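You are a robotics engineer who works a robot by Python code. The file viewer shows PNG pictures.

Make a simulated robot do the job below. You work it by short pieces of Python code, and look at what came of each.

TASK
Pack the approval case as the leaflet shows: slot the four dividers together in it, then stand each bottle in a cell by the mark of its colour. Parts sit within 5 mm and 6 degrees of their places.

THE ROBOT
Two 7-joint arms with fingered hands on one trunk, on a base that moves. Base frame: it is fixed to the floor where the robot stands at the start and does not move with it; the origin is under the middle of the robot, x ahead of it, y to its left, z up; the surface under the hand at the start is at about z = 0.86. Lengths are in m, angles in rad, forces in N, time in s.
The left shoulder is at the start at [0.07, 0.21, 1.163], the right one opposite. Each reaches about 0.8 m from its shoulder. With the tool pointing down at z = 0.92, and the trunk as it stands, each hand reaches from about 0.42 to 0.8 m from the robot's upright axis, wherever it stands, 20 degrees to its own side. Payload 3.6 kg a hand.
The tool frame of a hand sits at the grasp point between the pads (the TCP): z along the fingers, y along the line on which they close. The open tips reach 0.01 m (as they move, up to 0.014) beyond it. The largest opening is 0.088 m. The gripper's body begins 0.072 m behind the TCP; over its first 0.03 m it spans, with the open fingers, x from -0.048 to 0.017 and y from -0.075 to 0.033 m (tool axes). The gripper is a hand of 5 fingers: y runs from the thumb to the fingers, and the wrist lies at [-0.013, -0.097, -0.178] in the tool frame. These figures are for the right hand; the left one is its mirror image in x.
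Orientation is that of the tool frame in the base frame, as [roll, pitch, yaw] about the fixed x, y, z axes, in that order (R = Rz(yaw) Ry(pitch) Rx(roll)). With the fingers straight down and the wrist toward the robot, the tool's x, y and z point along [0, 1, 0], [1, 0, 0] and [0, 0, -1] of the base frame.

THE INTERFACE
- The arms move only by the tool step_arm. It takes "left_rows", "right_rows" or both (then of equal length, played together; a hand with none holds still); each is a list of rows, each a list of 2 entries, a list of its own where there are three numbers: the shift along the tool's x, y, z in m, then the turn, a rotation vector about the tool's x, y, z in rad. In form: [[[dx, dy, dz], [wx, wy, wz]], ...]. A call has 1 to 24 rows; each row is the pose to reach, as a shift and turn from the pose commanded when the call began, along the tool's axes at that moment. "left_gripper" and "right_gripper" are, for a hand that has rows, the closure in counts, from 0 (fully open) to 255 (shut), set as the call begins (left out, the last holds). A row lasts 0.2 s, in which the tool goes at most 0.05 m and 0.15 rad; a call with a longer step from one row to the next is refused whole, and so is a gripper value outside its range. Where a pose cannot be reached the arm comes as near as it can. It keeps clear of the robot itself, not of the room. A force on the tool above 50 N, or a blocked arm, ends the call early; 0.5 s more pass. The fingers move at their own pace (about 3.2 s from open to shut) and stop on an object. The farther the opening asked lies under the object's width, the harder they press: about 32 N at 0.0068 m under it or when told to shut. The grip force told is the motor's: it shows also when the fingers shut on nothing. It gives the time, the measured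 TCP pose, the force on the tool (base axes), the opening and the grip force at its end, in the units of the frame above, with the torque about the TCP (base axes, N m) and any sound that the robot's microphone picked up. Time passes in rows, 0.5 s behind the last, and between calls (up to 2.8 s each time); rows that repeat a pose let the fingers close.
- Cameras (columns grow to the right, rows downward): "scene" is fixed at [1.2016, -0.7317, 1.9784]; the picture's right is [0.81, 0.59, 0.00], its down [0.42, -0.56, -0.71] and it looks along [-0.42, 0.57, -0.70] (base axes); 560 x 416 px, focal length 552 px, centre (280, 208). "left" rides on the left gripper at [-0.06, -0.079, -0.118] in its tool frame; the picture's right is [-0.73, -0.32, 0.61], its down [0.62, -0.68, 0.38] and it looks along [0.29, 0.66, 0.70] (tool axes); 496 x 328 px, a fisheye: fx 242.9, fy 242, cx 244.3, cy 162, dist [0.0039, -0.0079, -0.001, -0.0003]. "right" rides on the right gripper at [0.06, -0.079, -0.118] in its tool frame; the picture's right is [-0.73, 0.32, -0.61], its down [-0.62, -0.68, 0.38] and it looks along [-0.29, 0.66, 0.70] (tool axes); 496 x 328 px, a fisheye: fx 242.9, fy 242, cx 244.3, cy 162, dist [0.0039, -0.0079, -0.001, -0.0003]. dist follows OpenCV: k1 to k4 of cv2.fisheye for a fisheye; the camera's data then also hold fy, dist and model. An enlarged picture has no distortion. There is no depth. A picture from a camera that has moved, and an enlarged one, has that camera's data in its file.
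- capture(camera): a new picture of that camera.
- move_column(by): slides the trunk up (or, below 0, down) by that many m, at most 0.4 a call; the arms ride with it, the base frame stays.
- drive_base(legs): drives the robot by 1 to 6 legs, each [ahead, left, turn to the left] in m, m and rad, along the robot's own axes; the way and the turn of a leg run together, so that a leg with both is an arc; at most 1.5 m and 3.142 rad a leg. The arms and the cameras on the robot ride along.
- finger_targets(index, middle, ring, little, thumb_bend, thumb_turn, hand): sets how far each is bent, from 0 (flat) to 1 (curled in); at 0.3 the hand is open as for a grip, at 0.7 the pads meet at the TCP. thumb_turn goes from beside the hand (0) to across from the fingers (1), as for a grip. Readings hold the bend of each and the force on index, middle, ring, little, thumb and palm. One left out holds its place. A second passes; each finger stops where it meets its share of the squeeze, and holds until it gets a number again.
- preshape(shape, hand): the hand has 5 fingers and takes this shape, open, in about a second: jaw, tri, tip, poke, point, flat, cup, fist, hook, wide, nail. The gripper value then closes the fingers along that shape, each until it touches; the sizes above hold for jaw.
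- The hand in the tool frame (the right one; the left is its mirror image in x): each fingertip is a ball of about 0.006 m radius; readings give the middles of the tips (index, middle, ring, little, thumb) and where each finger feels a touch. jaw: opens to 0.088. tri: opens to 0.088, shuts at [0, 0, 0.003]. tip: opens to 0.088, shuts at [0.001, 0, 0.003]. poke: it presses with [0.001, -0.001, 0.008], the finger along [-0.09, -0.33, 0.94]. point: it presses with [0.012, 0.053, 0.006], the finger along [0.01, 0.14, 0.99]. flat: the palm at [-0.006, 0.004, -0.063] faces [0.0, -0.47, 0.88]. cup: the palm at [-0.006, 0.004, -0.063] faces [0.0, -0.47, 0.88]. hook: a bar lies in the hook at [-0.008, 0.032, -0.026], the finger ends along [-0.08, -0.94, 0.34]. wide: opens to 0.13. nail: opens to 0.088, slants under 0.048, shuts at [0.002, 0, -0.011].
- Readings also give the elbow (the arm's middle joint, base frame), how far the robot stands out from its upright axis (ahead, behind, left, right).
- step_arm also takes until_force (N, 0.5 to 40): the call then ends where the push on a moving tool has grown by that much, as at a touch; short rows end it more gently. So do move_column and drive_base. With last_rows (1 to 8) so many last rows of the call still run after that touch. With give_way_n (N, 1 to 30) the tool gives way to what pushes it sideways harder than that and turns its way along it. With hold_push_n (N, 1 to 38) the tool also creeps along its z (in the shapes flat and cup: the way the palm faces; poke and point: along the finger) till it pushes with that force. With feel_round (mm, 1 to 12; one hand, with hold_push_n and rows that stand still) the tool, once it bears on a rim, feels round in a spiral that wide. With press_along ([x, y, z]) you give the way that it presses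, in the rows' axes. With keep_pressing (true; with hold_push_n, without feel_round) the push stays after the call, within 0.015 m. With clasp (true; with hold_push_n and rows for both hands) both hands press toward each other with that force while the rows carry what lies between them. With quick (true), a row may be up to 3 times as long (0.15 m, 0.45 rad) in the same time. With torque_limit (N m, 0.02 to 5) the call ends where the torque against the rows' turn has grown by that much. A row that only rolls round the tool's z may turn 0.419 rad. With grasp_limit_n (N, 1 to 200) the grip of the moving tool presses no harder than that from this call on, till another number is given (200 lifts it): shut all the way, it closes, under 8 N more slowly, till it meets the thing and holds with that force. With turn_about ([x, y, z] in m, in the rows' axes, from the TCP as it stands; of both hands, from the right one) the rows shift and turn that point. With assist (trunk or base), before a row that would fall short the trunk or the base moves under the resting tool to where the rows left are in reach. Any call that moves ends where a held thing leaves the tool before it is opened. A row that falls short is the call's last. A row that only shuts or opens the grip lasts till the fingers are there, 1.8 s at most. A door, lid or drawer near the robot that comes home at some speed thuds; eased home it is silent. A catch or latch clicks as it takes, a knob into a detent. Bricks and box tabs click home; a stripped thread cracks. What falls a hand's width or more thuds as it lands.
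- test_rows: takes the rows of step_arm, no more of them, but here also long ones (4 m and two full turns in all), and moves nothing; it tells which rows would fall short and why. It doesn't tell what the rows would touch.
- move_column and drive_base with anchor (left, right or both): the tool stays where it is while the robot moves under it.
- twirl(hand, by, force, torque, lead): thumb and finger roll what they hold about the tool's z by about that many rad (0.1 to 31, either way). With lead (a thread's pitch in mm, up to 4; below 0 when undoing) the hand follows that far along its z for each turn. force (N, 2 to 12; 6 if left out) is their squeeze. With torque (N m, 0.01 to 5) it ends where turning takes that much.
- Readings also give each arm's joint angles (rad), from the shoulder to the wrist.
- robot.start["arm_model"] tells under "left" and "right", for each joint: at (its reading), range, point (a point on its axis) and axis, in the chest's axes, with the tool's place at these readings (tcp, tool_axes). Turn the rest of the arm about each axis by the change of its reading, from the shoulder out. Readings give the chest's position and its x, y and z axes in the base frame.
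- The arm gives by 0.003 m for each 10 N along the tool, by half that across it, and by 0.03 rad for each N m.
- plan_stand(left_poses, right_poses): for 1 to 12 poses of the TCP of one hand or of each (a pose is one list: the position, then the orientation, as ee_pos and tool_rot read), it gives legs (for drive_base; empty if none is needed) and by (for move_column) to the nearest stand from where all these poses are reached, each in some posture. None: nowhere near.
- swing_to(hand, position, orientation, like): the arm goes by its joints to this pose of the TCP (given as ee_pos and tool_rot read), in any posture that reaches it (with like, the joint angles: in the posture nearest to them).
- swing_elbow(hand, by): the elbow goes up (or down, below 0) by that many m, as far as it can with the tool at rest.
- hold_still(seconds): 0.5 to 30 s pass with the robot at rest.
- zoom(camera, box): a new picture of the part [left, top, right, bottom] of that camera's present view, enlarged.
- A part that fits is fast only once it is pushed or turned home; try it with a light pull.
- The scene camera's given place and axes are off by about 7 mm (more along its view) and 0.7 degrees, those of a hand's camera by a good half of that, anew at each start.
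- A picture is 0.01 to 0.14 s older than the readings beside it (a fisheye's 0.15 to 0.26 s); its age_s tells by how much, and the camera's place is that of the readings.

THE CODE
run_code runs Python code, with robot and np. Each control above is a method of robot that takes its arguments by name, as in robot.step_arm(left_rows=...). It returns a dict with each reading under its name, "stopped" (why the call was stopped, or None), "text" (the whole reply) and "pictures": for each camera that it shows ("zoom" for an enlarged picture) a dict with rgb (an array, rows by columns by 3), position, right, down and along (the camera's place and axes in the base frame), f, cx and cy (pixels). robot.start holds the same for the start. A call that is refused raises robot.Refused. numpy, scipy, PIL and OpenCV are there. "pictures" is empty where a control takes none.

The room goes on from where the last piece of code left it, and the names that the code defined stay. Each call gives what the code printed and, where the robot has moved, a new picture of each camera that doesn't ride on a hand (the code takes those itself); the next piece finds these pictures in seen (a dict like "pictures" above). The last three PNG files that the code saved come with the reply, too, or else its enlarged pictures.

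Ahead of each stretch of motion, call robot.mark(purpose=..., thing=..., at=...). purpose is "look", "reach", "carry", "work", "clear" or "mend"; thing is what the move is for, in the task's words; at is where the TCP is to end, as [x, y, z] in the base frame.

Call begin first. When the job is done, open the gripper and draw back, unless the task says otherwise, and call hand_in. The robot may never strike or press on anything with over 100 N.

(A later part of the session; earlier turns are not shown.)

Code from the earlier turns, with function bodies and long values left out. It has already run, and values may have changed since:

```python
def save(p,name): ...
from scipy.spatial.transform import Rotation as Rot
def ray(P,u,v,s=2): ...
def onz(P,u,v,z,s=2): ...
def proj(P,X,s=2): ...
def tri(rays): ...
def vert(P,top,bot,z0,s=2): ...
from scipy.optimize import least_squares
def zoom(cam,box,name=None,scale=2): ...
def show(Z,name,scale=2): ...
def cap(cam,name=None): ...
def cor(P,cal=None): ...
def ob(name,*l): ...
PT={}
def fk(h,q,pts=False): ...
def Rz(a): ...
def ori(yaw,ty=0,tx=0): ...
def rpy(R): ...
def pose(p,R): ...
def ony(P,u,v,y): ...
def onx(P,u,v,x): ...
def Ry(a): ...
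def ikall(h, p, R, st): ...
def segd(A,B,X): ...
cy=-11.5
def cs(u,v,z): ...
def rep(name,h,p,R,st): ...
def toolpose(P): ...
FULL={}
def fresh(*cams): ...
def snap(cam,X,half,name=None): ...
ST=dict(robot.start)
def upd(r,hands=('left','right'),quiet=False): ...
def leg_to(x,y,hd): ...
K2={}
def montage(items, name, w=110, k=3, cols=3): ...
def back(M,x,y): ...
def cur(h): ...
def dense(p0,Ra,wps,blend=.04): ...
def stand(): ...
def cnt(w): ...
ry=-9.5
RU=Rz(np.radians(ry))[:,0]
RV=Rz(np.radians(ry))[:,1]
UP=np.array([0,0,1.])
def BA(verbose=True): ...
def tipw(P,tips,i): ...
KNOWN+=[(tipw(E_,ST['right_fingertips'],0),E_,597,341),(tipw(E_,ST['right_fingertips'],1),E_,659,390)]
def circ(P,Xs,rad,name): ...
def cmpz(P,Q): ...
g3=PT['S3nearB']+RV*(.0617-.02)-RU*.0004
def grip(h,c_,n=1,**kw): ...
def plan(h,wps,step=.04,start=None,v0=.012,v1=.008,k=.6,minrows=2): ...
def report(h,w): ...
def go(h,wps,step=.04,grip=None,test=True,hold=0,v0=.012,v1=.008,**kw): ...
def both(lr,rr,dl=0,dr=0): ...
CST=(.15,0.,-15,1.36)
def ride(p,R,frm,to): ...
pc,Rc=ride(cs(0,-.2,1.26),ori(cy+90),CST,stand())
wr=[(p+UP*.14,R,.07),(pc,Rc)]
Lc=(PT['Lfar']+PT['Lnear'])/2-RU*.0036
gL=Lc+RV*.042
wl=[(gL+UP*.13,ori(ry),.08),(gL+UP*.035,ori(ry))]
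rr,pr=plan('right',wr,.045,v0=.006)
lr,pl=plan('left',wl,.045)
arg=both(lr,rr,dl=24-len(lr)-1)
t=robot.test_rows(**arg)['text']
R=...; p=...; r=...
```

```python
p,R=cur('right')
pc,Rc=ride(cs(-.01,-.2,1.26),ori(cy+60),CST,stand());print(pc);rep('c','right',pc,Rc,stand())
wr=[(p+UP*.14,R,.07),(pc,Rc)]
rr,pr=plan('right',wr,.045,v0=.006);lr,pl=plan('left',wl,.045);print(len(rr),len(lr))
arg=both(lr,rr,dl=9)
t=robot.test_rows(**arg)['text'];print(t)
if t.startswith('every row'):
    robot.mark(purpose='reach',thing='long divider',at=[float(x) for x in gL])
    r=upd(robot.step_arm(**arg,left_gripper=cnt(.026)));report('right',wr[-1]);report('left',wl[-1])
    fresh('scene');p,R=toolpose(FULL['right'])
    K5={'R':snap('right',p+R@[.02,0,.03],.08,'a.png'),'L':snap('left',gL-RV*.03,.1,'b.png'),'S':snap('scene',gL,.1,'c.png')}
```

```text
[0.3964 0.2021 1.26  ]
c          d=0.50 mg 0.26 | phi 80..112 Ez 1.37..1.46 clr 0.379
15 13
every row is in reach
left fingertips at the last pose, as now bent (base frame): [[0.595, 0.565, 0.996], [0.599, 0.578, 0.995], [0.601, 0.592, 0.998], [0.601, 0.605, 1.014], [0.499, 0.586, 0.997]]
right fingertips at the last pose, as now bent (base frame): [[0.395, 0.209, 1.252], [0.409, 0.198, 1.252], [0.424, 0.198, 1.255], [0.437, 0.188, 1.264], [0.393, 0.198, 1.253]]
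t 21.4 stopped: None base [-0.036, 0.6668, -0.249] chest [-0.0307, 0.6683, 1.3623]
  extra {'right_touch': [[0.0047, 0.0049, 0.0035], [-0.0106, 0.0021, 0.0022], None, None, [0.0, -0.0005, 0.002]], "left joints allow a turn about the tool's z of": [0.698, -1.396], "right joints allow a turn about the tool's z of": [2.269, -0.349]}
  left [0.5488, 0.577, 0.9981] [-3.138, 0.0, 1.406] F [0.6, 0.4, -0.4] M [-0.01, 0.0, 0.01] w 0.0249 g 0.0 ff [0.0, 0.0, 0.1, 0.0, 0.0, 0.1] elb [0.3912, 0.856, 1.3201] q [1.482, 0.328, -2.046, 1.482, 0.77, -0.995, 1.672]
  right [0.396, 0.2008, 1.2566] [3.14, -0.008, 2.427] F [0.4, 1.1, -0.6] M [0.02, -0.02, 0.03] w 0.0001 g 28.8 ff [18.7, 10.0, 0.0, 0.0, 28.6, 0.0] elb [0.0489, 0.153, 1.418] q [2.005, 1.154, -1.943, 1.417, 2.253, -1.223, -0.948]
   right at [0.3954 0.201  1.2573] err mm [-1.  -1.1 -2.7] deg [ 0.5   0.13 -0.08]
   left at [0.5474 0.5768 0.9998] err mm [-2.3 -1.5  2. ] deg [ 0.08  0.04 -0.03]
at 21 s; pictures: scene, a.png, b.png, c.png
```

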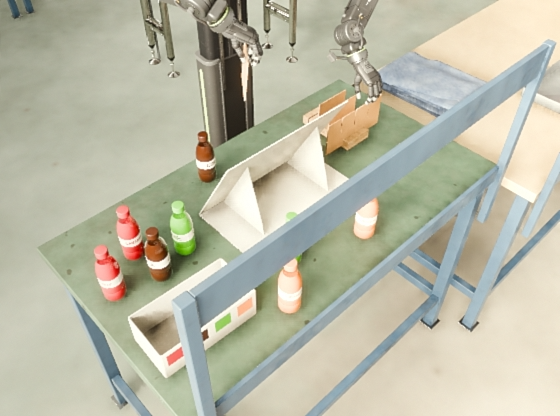

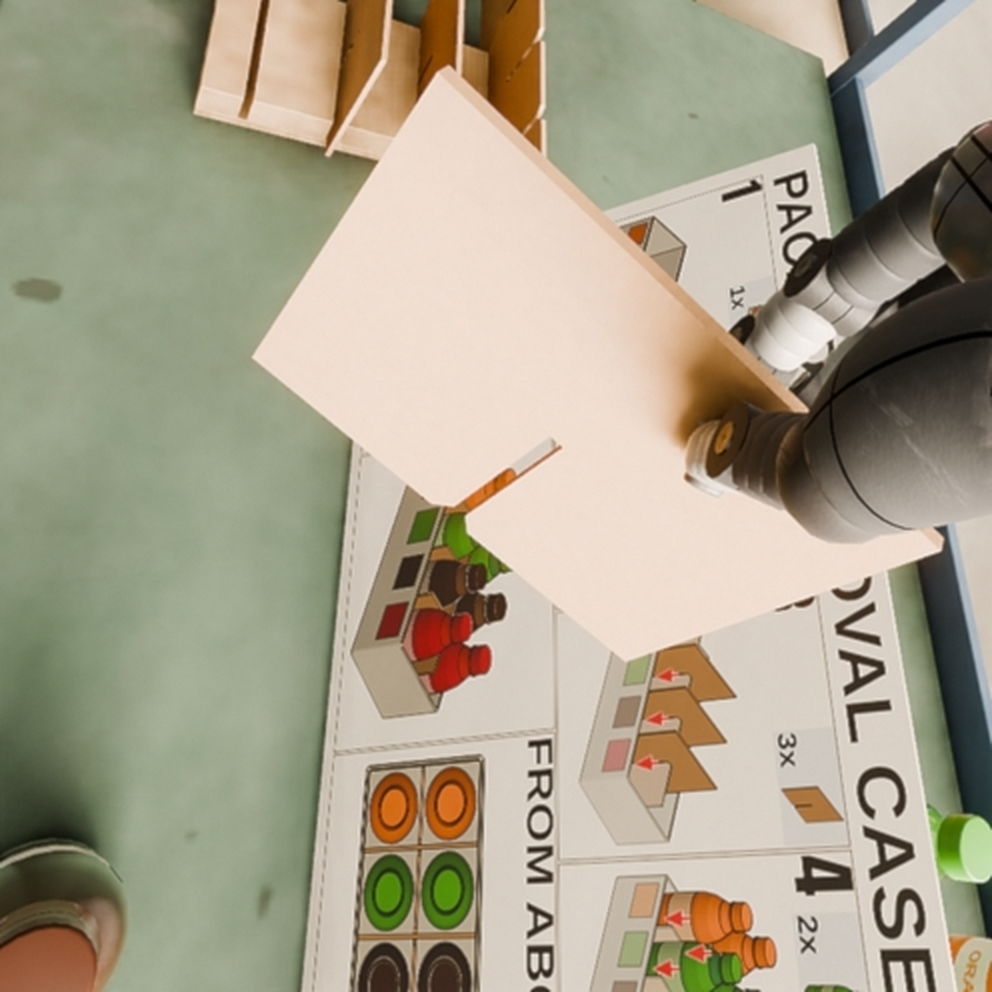

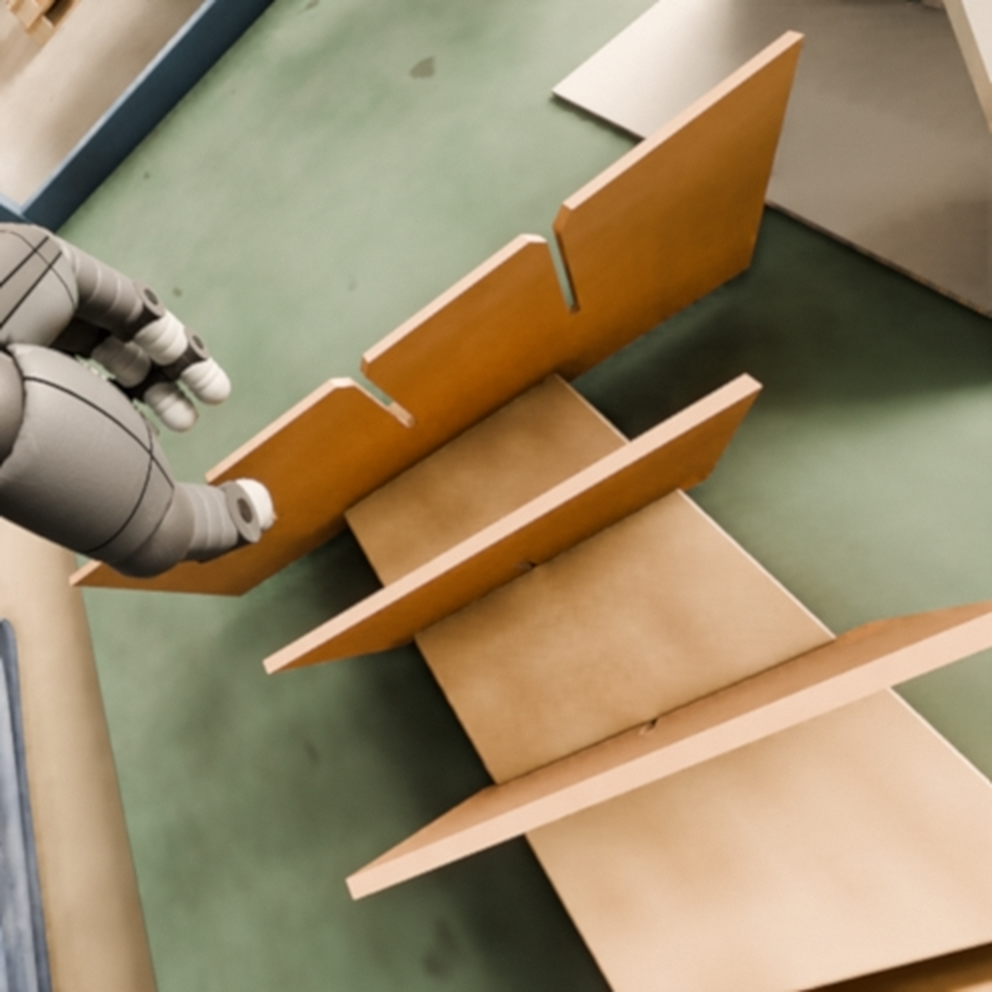

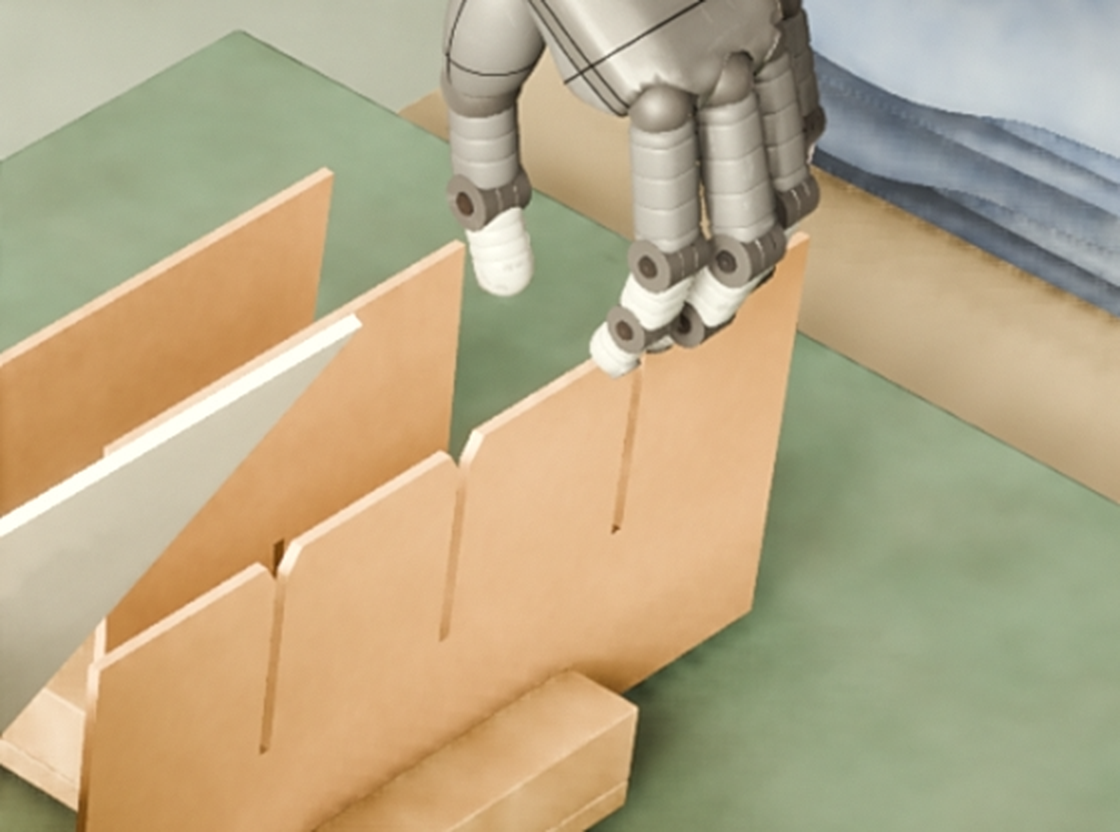

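```python
A_,B_,C_=K5['L'],K5['R'],K5['S']
ob('Lnear',(A_,796,34),(C_,95,667));ob('Lfar',(A_,71,581),(C_,804,233));ob('S1near',(A_,754,381));ob('S1far',(A_,266,667),(C_,458,242));ob('S2far',(A_,350,889),(C_,328,171))
ob('sp1',(B_,37,290));ob('S2nearB',(B_,329,154));ob('S2near',(B_,384,61))
KNOWN+=[(tipw(A_,ST['left_fingertips'],0),A_,211,385),(tipw(A_,ST['left_fingertips'],1),A_,177,412),(tipw(A_,ST['left_fingertips'],0),C_,615,352),(tipw(A_,ST['left_fingertips'],4),C_,504,268)]
BA()
SW,SH,TH,LW=.1229,.111,.003,.2478
def pnp(P,pts,x0,frame,prior=None):
    # object frame: origin top middle, axes like the tool's; pose given in frame=(p,R)
    Q=cor(P);p,R=frame
    def f(x):
        Ro=Rot.from_rotvec(x[3:]).as_matrix();r=[]
        for X,uv in pts: r+=list((proj(Q,p+R@(x[:3]+Ro@np.array(X)))-uv)/1.5)
        if prior: r+=list(prior(x,Ro))
        return r
    s=least_squares(f,x0);print('pose mm',np.round(s.x[:3]*1000,1),'deg',np.round(np.degrees(s.x[3:]),2),'res',np.round(s.fun,1));return s.x
xS=pnp(B_,[((SW/2,-TH/2,0),(438,72)),((SW/2,-TH/2,SH),(253,356)),((-SW/2,-TH/2,SH),(624,660)),((-SW/2,-TH/2,0),(942,553)),((SW/2,TH/2,0),(449,65))],[.02,0,-.015,0,0,0],toolpose(B_))
def onplane(P,u,v,o_,R_,y=0):
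    o,d=ray(cor(P),u,v);ol=R_.T@(o-o_);dl=R_.T@d;return ol+dl*(y-ol[1])/dl[1]
p,R=toolpose(B_);o_=p+R@xS[:3];R_=R@Rot.from_rotvec(xS[3:]).as_matrix()
for uv in [(551,438),(562,447),(433,503),(453,506),(467,516),(467,534)]: print(onplane(B_,*uv,o_,R_,-TH/2))
o_=(PT['Lfar']+PT['Lnear'])/2;R_=ori(ry,0,2)
for uv in [(803,38),(752,266),(241,595),(73,586),(573,209),(558,231),(546,241),(532,239),(572,311),(580,307),(369,361),(336,383),(407,426),(413,421)]: print(uv,onplane(A_,*uv,o_,R_,-TH/2))
```

```text
scene [ 0.0002  0.0015 -0.0079 -0.0168 -0.0044 -0.0087] sd [0.0016 0.0019 0.0013 0.0012 0.001  0.0009]
left [-0.003  -0.0016  0.0012  0.0036 -0.0031  0.003 ] sd [0.0002 0.0002 0.0004 0.0005 0.0005 0.0004]
right [-0.0007 -0.0011 -0.0103  0.0004  0.0028 -0.0006] sd [0.0003 0.0003 0.0005 0.0008 0.0008 0.0006]
known [0.7, 0.6, 0.4, 1.5, 0.6, 0.2, 0.8, 2.0, 0.4]
Lfar [0.5657 0.6599 0.9786] [0.3, 0.8, 0.2, 0.2, 0.3, 0.5, 0.2]
S1far [0.5022 0.6072 0.9785] [0.2, 0.8, 0.3, 0.5, 0.2, 0.6, 0.3, 0.4]
S2far [0.4609 0.6142 0.9785] [0.1, 0.5, 0.3, 0.2, 0.4, 0.4, 0.6, 0.7, 0.2]
S2near [0.4407 0.4931 0.9787] [0.9, 0.4, 0.5, 0.3, 0.2, 0.2, 1.0]
S1near [0.4819 0.4859 0.9787] [0.7, 0.6, 0.6, 0.4, 0.3, 0.1, 0.4]
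sp1 [0.2947 0.3976 0.8617] [0.3, 0.6, 0.2, 0.3]
sp2 [ 0.4899 -0.1445  0.8617] [0.3, 0.3]
sp3 [ 0.2315 -0.2075  0.8617] [0.4, 0.3]
sp4 [ 0.4958 -0.0779  0.8616] [0.2, 0.2]
leafTR [ 0.5302 -0.0381  1.1258] [0.6, 0.6]
leafBR [ 0.3816 -0.0122  0.8674] [0.9, 1.0]
O1 [ 0.7607 -0.1009  1.0284] [0.2, 0.1]
G2 [0.6796 0.0147 1.0282] [0.3, 1.1, 0.4]
O2 [0.7776 0.2058 1.0289] [1.2, 0.6]
R1 [ 0.343  -0.2165  1.0283] [0.6, 0.6]
C1 [ 0.4497 -0.2232  1.0284] [0.1, 0.9, 1.2]
cNR [ 0.535  -0.3933  0.9519] [0.3, 1.0, 1.4]
cNL [ 0.586  -0.1432  0.9515] [0.9, 1.7, 0.8]
cFL [ 0.7112 -0.1682  0.952 ] [0.6, 0.3, 1.4]
Lnear [0.525  0.4151 0.9789] [1.0, 0.0, 0.2, 0.3, 0.5, 0.2]
S3far [0.4036 0.6237 0.9785] [0.2, 0.2, 0.3, 0.7, 0.4]
S1nearB [0.4858 0.4853 0.868 ] [0.4, 0.5, 0.5]
S2nearB [0.4369 0.4939 0.8681] [0.0, 0.8, 0.5, 2.1]
S3nearB [0.3871 0.5018 0.868 ] [0.2, 0.1, 0.3]
rkFL [0.3808 0.6144 0.8904] [0.2, 0.2, 0.4]
rkFR [0.3651 0.5167 0.8902] [0.1, 0.3, 0.3]
S3near [0.3834 0.5026 0.9786] [0.1, 0.0]
pose mm [ 21.1   5.2 -16.2] deg [ 5.93 -0.88  6.23] res [-0.1 -0.1 -0.   0.1  0.1 -0.1 -0.1  0.1  0.2 -0. ]
[ 0.0014 -0.0015  0.0553]
[-0.0017 -0.0015  0.0551]
[ 0.0055 -0.0015  0.1108]
[ 0.0018 -0.0015  0.1054]
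[-0.0025 -0.0015  0.1048]
[-0.0065 -0.0015  0.1121]
(803, 38) [-0.1247 -0.0015  0.0006]
(752, 266) [-0.1215 -0.0015  0.1008]
(241, 595) [ 0.1175 -0.0015  0.0989]
(73, 586) [ 0.1256 -0.0015  0.0016]
(573, 209) [-0.0693 -0.0015  0.0002]
(558, 231) [-0.0644 -0.0015  0.0044]
(546, 241) [-0.0609 -0.0015  0.0048]
(532, 239) [-0.0579 -0.0015 -0.0001]
(572, 311) [-0.0615 -0.0015  0.0485]
(580, 307) [-0.0641 -0.0015  0.0494]
(369, 361) [-0.0062 -0.0015 -0.0001]
(336, 383) [ 0.005  -0.0015 -0.0013]
(407, 426) [ 0.0016 -0.0015  0.0493]
(413, 421) [-0.0011 -0.0015  0.0488]
at 21 s; pictures: none, as the robot has not moved
```

```python
Lc=(PT['Lfar']+PT['Lnear'])/2
gL=Lc+RV*.040;gL[2]=.9787-.016;print(gL)
r=go('left',[(gL,ori(ry))],step=.015)
p,R=cur('left')
if np.linalg.norm(p-gL)<.0025 and r['stopped'] is None:
    r=upd(robot.finger_targets(index=.74,middle=.715,thumb_bend=.74,hand='left'),hands=('left',));print(r['left_fingertips'],r['left_bend'])
fresh('left','right','scene')
p,R=toolpose(FULL['right'])
K6={'L':snap('left',gL-RV*.03-UP*.02,.1,'a.png'),'R':snap('right',p+R@[.02,0,.03],.08,'b.png')}
```

```text
[0.5519 0.577  0.9627]
t 22.4 stopped: None base [-0.036, 0.6668, -0.249] chest [-0.0307, 0.6681, 1.3619]
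  extra {'right_touch': [[0.0052, 0.0034, 0.0033], [-0.0108, 0.0021, 0.0022], None, None, [0.0, 0.0003, 0.002]], "left joints allow a turn about the tool's z of": [0.698, -1.222]}
  left [0.5532, 0.5771, 0.9614] [-3.136, 0.0, 1.404] F [0.4, 0.2, 0.1] M [0.03, 0.0, 0.04] w 0.0249 g 0.0 ff [0.0, 0.0, 0.0, 0.0, 0.0, 0.1] elb [0.3878, 0.8431, 1.3001] q [1.412, 0.284, -2.077, 1.375, 0.73, -0.927, 1.691]
   left at [0.5523 0.5773 0.9612] err mm [ 0.3  0.4 -1.5] deg [-0.01  0.19 -0.18]
t 23.6 stopped: None base [-0.036, 0.6668, -0.249] chest [-0.0307, 0.6682, 1.3618]
  extra {'left_mean force': [-0.08, 0.22, -0.1], 'left_touch': [[-0.0046, 0.0004, 0.0017], [0.0094, 0.0011, 0.0017], None, None, [-0.0013, -0.0016, 0.0021]], 'right_mean force': [0.04, -0.03, -0.15], 'right_touch': [[0.0044, 0.0037, 0.0033], [-0.0113, 0.0015, 0.0015], None, None, [0.0, -0.0005, 0.0021]]}
  left [0.5532, 0.5771, 0.9613] [-3.136, 0.0, 1.406] F [-0.9, 0.6, -0.4] M [0.03, 0.02, -0.03] w 0.0 g 19.1 ff [12.9, 6.3, 0.1, 0.0, 19.3, 0.1] elb [0.3878, 0.8431, 1.3001] q [1.412, 0.284, -2.077, 1.375, 0.73, -0.927, 1.691]
[[-0.0054, 0.0037, 0.0021], [0.0093, 0.0039, 0.0019], [0.0232, 0.02, -0.0001], [0.0351, 0.0209, -0.0093], [-0.0009, -0.0057, 0.0017]] [0.72, 0.71, 0.58, 0.58, 0.72, 1.0]
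at 24 s; pictures: scene, a.png, b.png
```

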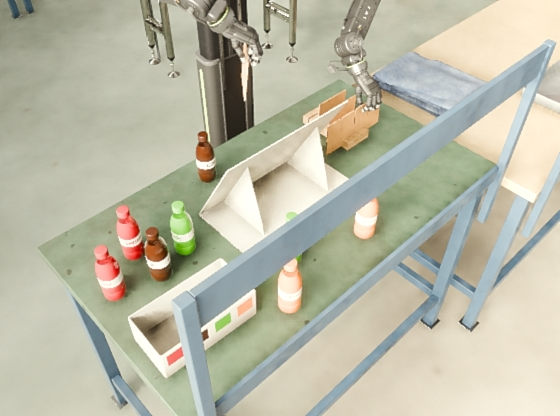

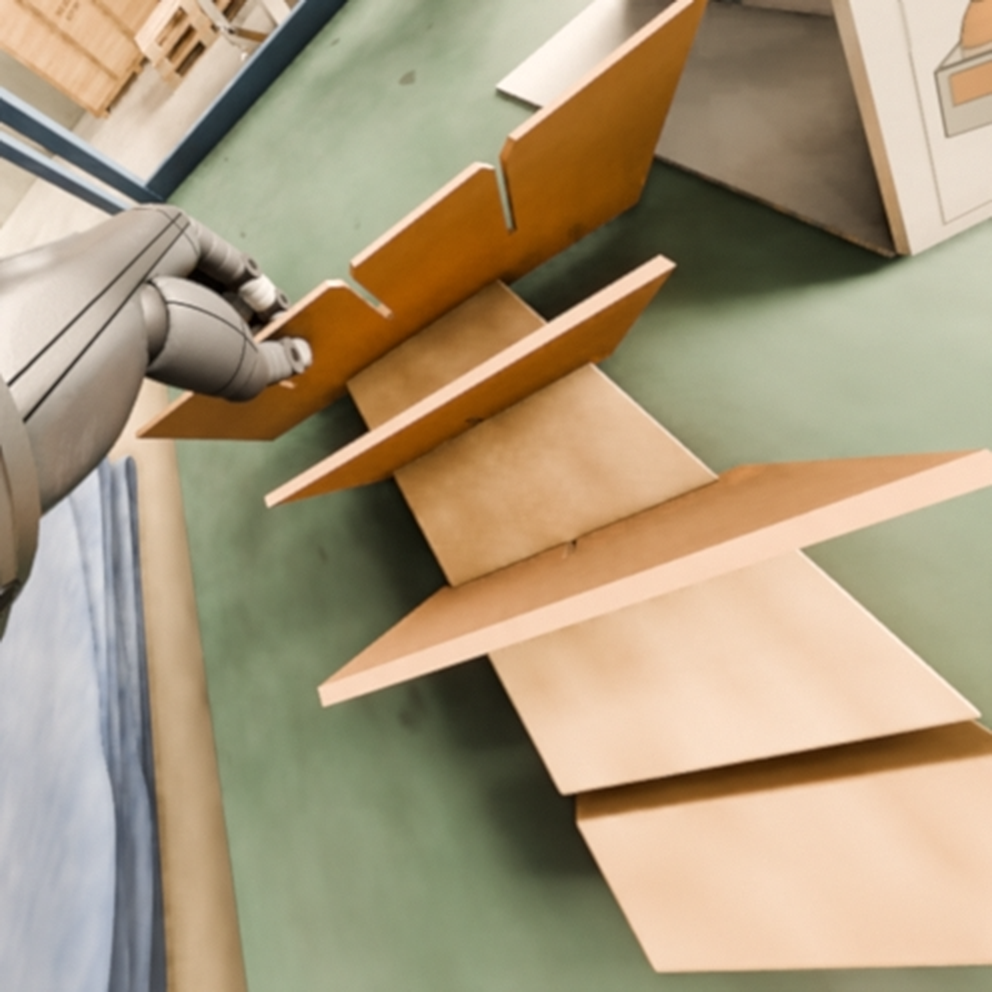

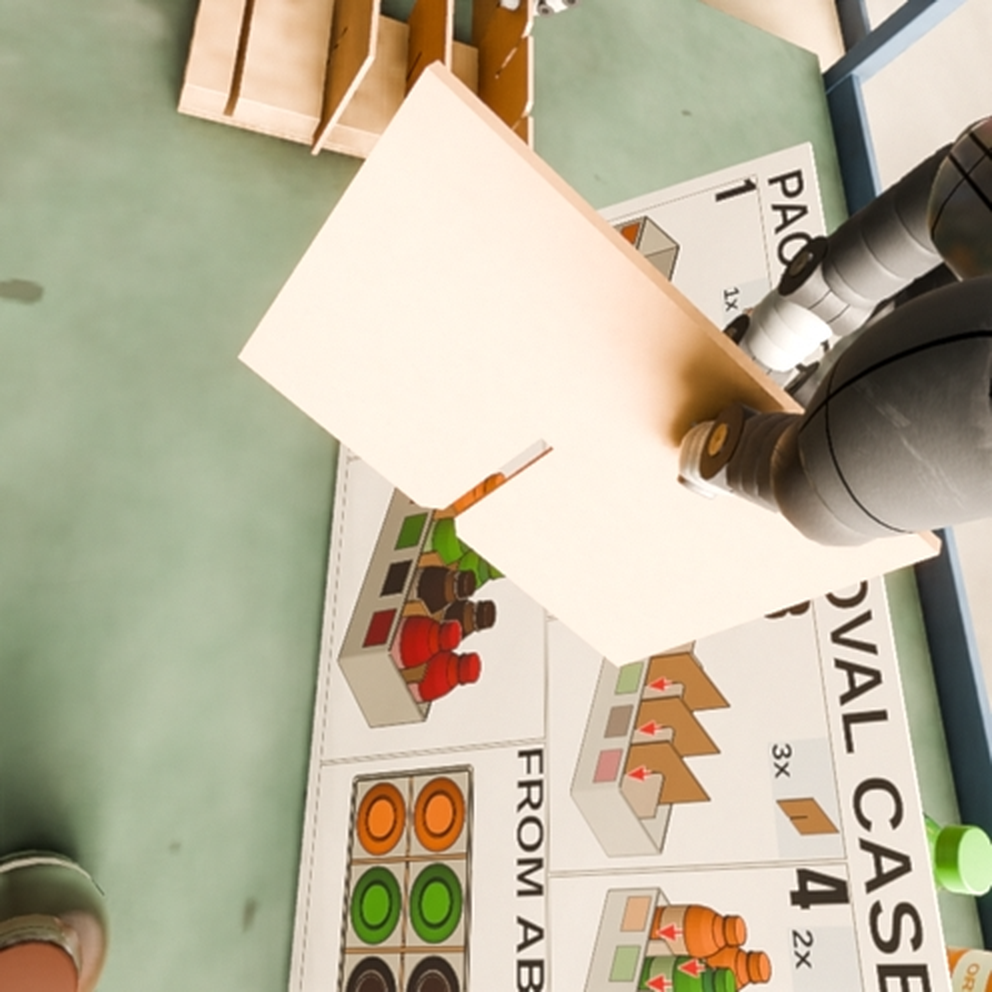

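```python
p,R=cur('left')
pc,Rc=ride(cs(0,.045,1.26),ori(cy),CST,stand());print(pc);rep('c','left',pc,Rc,stand())
robot.mark(purpose='carry',thing='long divider',at=[float(x) for x in cs(0,.04,.96)])
r=go('left',[(p+UP*.2,R,.08),(pc,Rc)],v0=.005)
fresh('left','right','scene');p,R=toolpose(FULL['left'])
K7={'L1':snap('left',p+R@[-.15,0,.03],.08,'a.png'),'L2':snap('left',p+R@[.06,0,.03],.08,'b.png'),'S':snap('scene',p+R@[-.1,0,.05],.2,'c.png')}
```

```text
[0.4529 0.4376 1.26  ]
c          d=0.48 mg 0.30 | phi 116..172 Ez 1.48..1.58 clr 0.409
t 26.7 stopped: None base [-0.036, 0.6668, -0.249] chest [-0.032, 0.6674, 1.3625]
  extra {'left_touch': [[-0.0055, 0.0007, 0.0008], [0.0101, 0.0013, 0.0019], None, None, [-0.0007, -0.0021, 0.0013]], 'right_touch': [[0.0044, 0.0034, 0.0028], [-0.0104, 0.0026, 0.0016], None, None, [-0.0004, 0.0, 0.002]], "left joints allow a turn about the tool's z of": [2.094, -0.524]}
  left [0.4516, 0.4355, 1.2591] [3.141, -0.004, 1.382] F [-0.4, -1.1, 0.5] M [0.01, 0.01, -0.01] w 0.0 g 19.4 ff [13.2, 6.1, 0.1, 0.0, 19.3, 0.0] elb [0.3446, 0.7586, 1.496] q [2.046, -0.019, -1.878, 1.485, 1.417, -1.297, 1.604]
   left at [0.4522 0.436  1.2582] err mm [-0.7 -1.6 -1.8] deg [ 0.18 -0.12  0.21]
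at 27 s; pictures: scene, a.png, b.png, c.png
```

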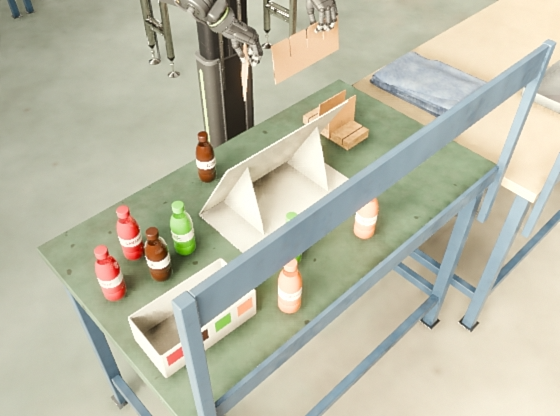

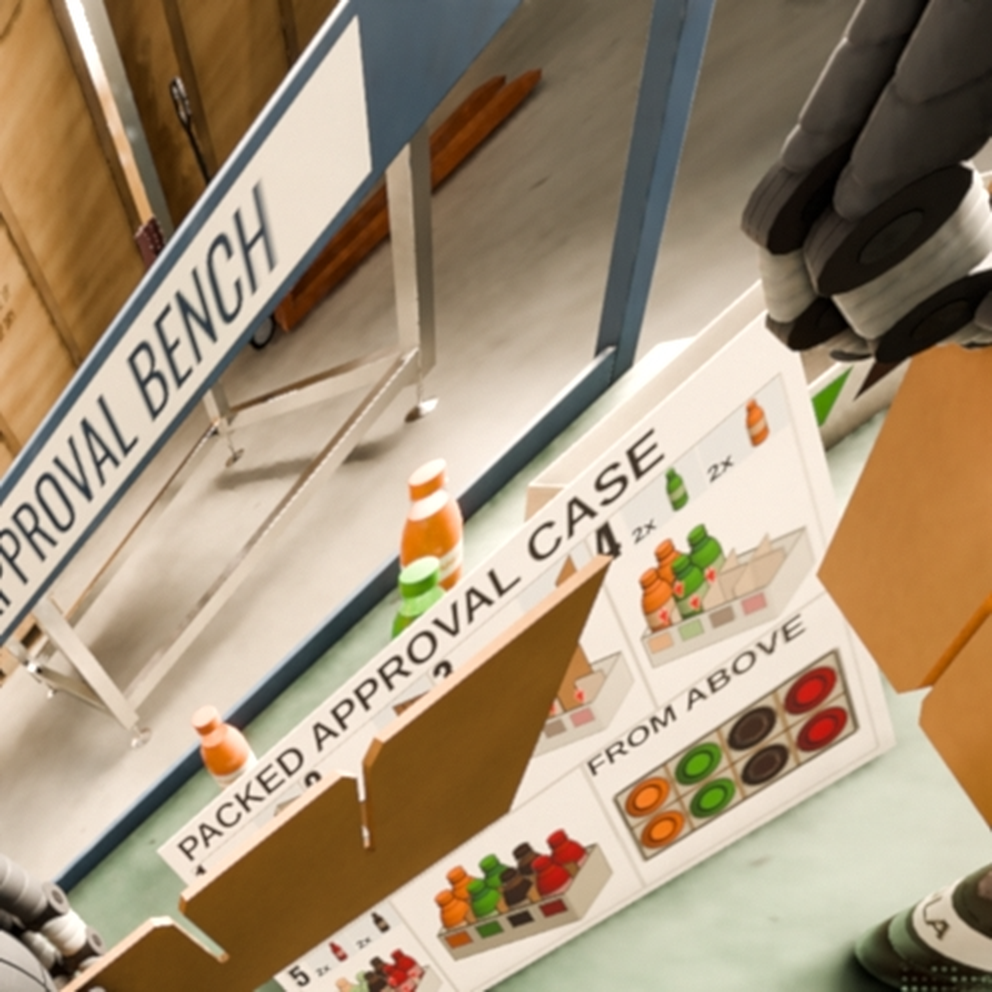

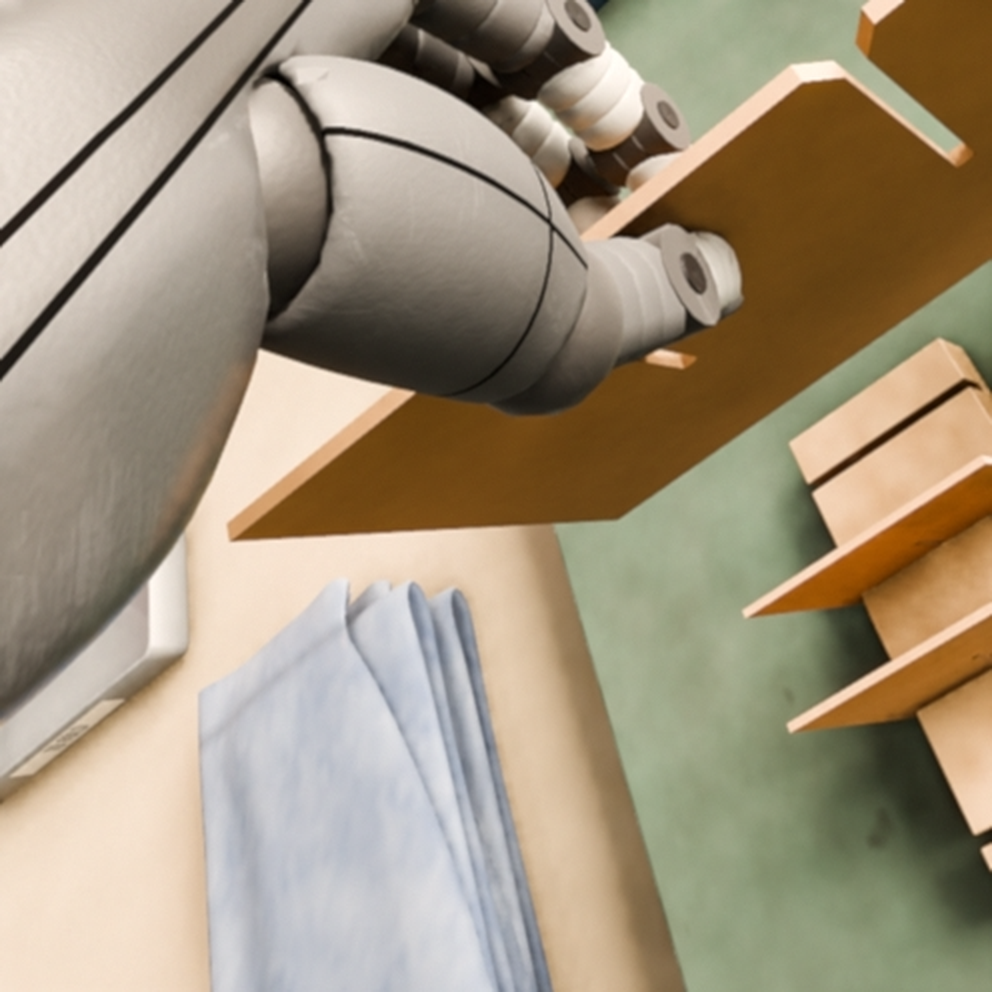

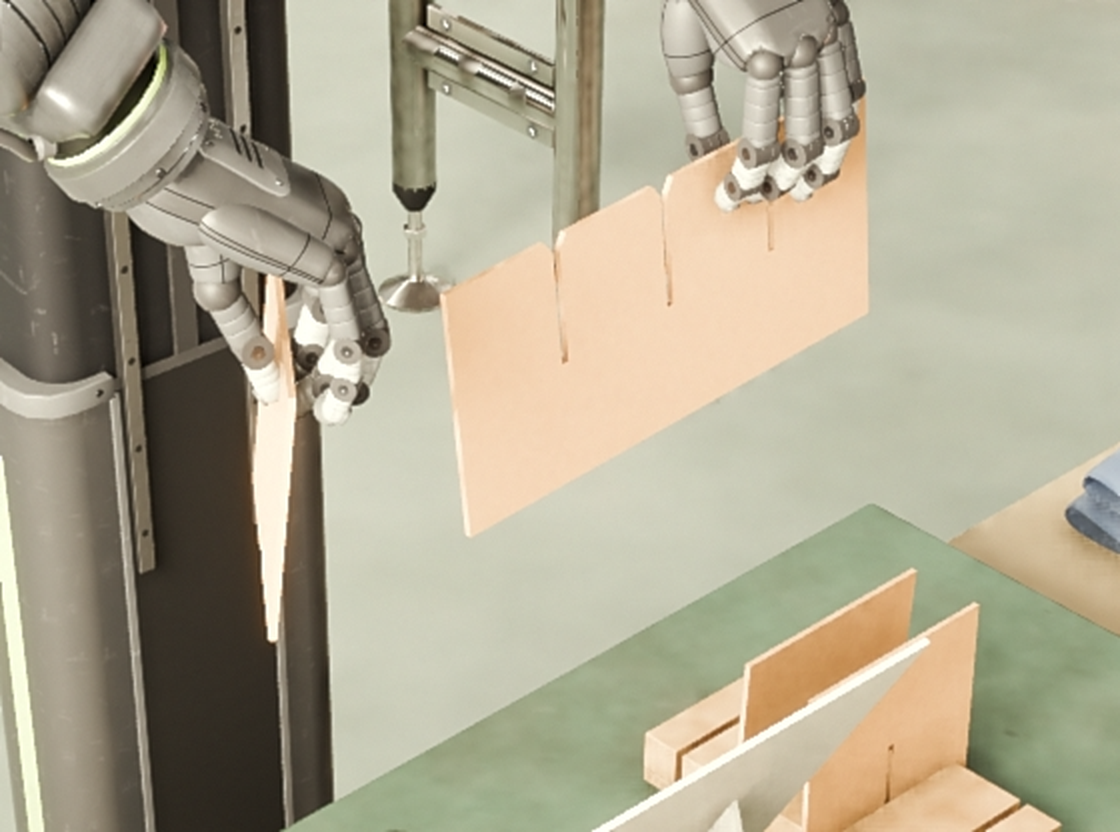

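```python
def pnpm(obs,x0,frame,verbose=True):
    p,R=frame;Qs=[cor(o[0]) for o in obs]
    def f(x):
        Ro=Rot.from_rotvec(x[3:]).as_matrix();r=[]
        for Q,(P,X,uv) in zip(Qs,obs):
            o,d=ray(Q,*uv);w=p+R@(x[:3]+Ro@np.array(X))-o;r+=list((w-d*(w@d))*1000)
        return r
    s=least_squares(f,x0)
    if verbose: print('pose mm',np.round(s.x[:3]*1000,1),'deg',np.round(np.degrees(s.x[3:]),2),'res mm',np.round(np.linalg.norm(s.fun.reshape(-1,3),axis=1),1))
    return s.x
A_,B_,C_=K7['L1'],K7['L2'],K7['S'];h_=TH/2
o1=[(A_,(-LW/2,-h_,0),(613,559)),(A_,(-LW/2,-h_,SH),(510,811)),(B_,(LW/2,-h_,0),(232,540)),(B_,(LW/2,-h_,SH),(619,519)),(B_,(LW/2,h_,0),(226,525))]
xL=pnpm(o1,[-.04,0,-.017,0,0,0],toolpose(A_))
o2=[(C_,(-LW/2,h_,0),(447,294)),(C_,(-LW/2,h_,SH),(471,538)),(C_,(LW/2,h_,SH),(868,314))]
_=pnpm(o1+o2,xL,toolpose(A_))
s_=stand()
for z_ in (.2,.3):
    print([np.round(Rz(-np.radians(s_[2]))@(onz(cor(K2['base']),*uv,z_)-[s_[0],s_[1],0]),3)[:2] for uv in [(603,260),(570,350),(400,570),(220,795),(130,200),(0,280)]])
upd(robot.drive_base(legs=[leg_to(.145,.005,-15)]))
fresh('left','right','scene')
show(FULL['left'],'a.png');show(FULL['right'],'b.png')
```

```text
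pose mm [-40.4  -1.9 -17.2] deg [-5.55  1.54 -1.27] res mm [0.6 0.9 0.5 0.7 0.1]
pose mm [-40.8  -1.9 -17.4] deg [-5.49  1.68 -1.3 ] res mm [0.8 0.9 0.6 0.5 0.3 0.2 0.5 0.5]
[array([ 0.21, -0.18]), array([ 0.132, -0.218]), array([-0.036, -0.222]), array([-0.163, -0.221]), array([0.143, 0.219]), array([0.075, 0.232])]
[array([ 0.227, -0.177]), array([ 0.156, -0.213]), array([ 0.001, -0.217]), array([-0.116, -0.215]), array([0.166, 0.191]), array([0.103, 0.202])]
t 31.1 stopped: None base [0.1388, 0.0115, -0.26] chest [0.1456, 0.0076, 1.3615]
  extra {'left_touch': [[-0.0048, 0.001, 0.0016], [0.0101, 0.002, 0.0021], None, None, [-0.0014, -0.0016, 0.0024]], 'right_touch': [[0.0046, 0.0042, 0.0035], [-0.0113, 0.0023, 0.0024], None, None, [-0.0007, 0.0001, 0.0023]]}
  left [0.6288, -0.227, 1.2582] [-3.14, -0.004, 1.376] F [-0.3, -0.8, 0.0] M [0.02, -0.06, 0.02] w 0.0 g 19.5 ff [13.2, 6.0, 0.1, 0.0, 19.3, 0.0] elb [0.5233, 0.0936, 1.4933] q [2.044, -0.019, -1.876, 1.484, 1.415, -1.299, 1.604]
  right [0.5706, -0.4603, 1.2556] [3.137, -0.01, 2.423] F [1.0, 0.2, 0.0] M [-0.02, 0.03, -0.01] w 0.0001 g 28.6 ff [18.7, 9.9, 0.1, 0.0, 28.7, 0.1] elb [0.2272, -0.5066, 1.4167] q [2.005, 1.152, -1.943, 1.417, 2.253, -1.223, -0.946]
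at 31 s; pictures: scene, a.png, b.png
```

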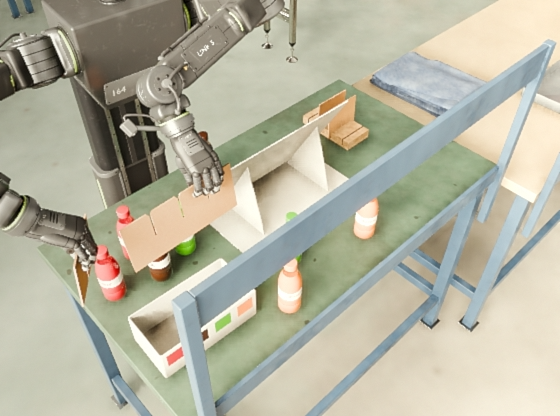

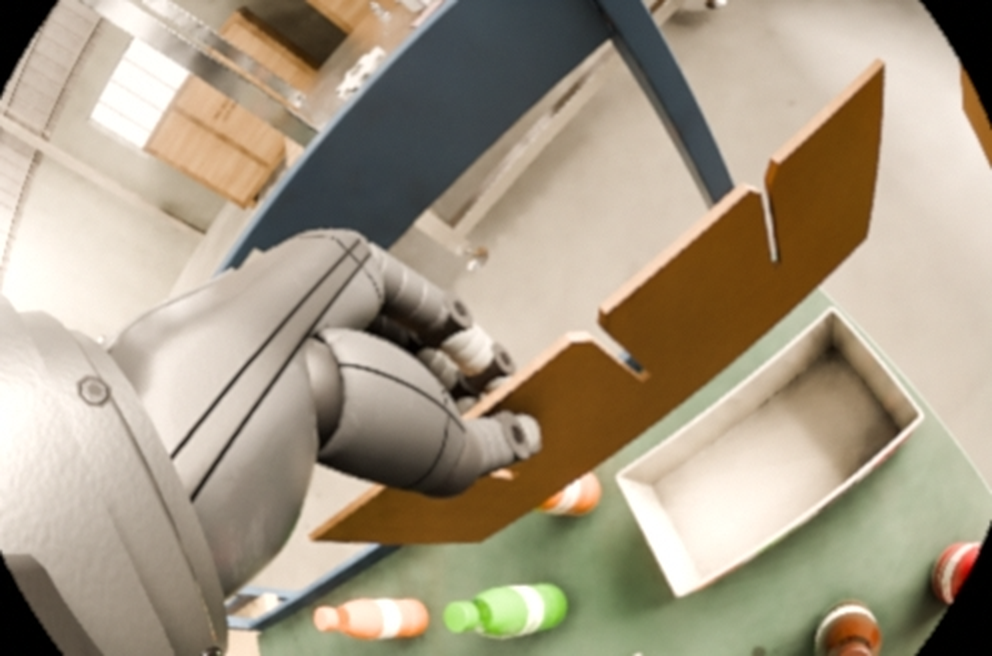

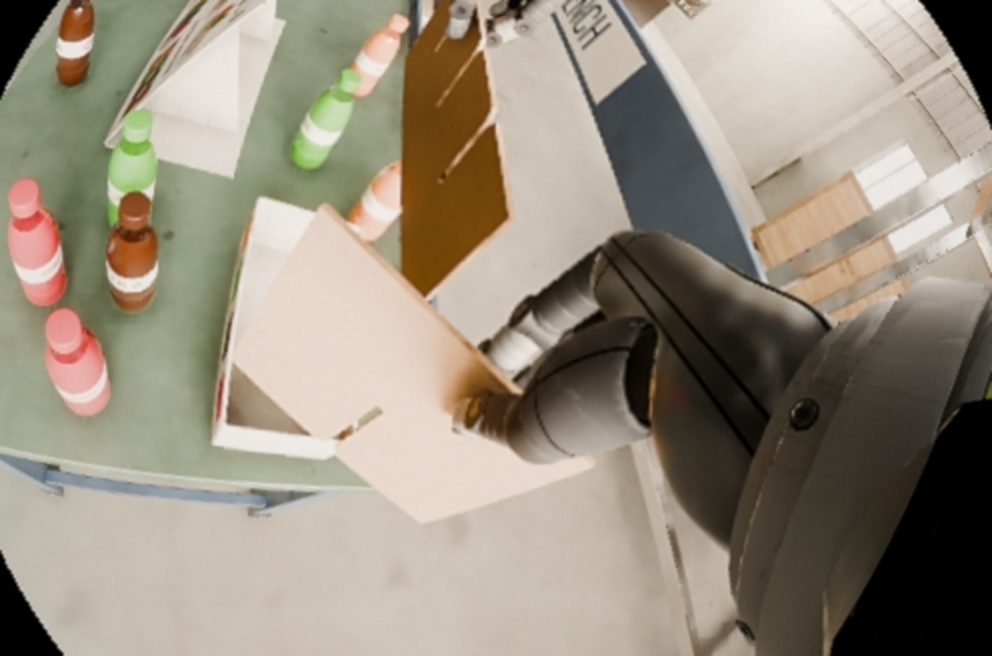

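```python
K8={'L':snap('left',cs(0,0,.95),.145,'a.png'),'R':snap('right',cs(0,0,.95),.15,'b.png'),'Rb':snap('right',[.41,-.22,1.0],.14,'c.png')}
for n,(u,v) in dict(NR=(-1,-1),NL=(-1,1),FL=(1,1),FR=(1,-1)).items():
    K8['L'+n]=snap('left',cs(u*.063,v*.126,.95),.05)
    K8['R'+n]=snap('right',cs(u*.063,v*.126,.95),.05)
for n in ('G2','O2'): K8['L'+n]=snap('left',PT[n],.05);K8['R'+n]=snap('right',PT[n],.05)
```

```text
at 31 s; pictures: a.png, b.png, c.png
```

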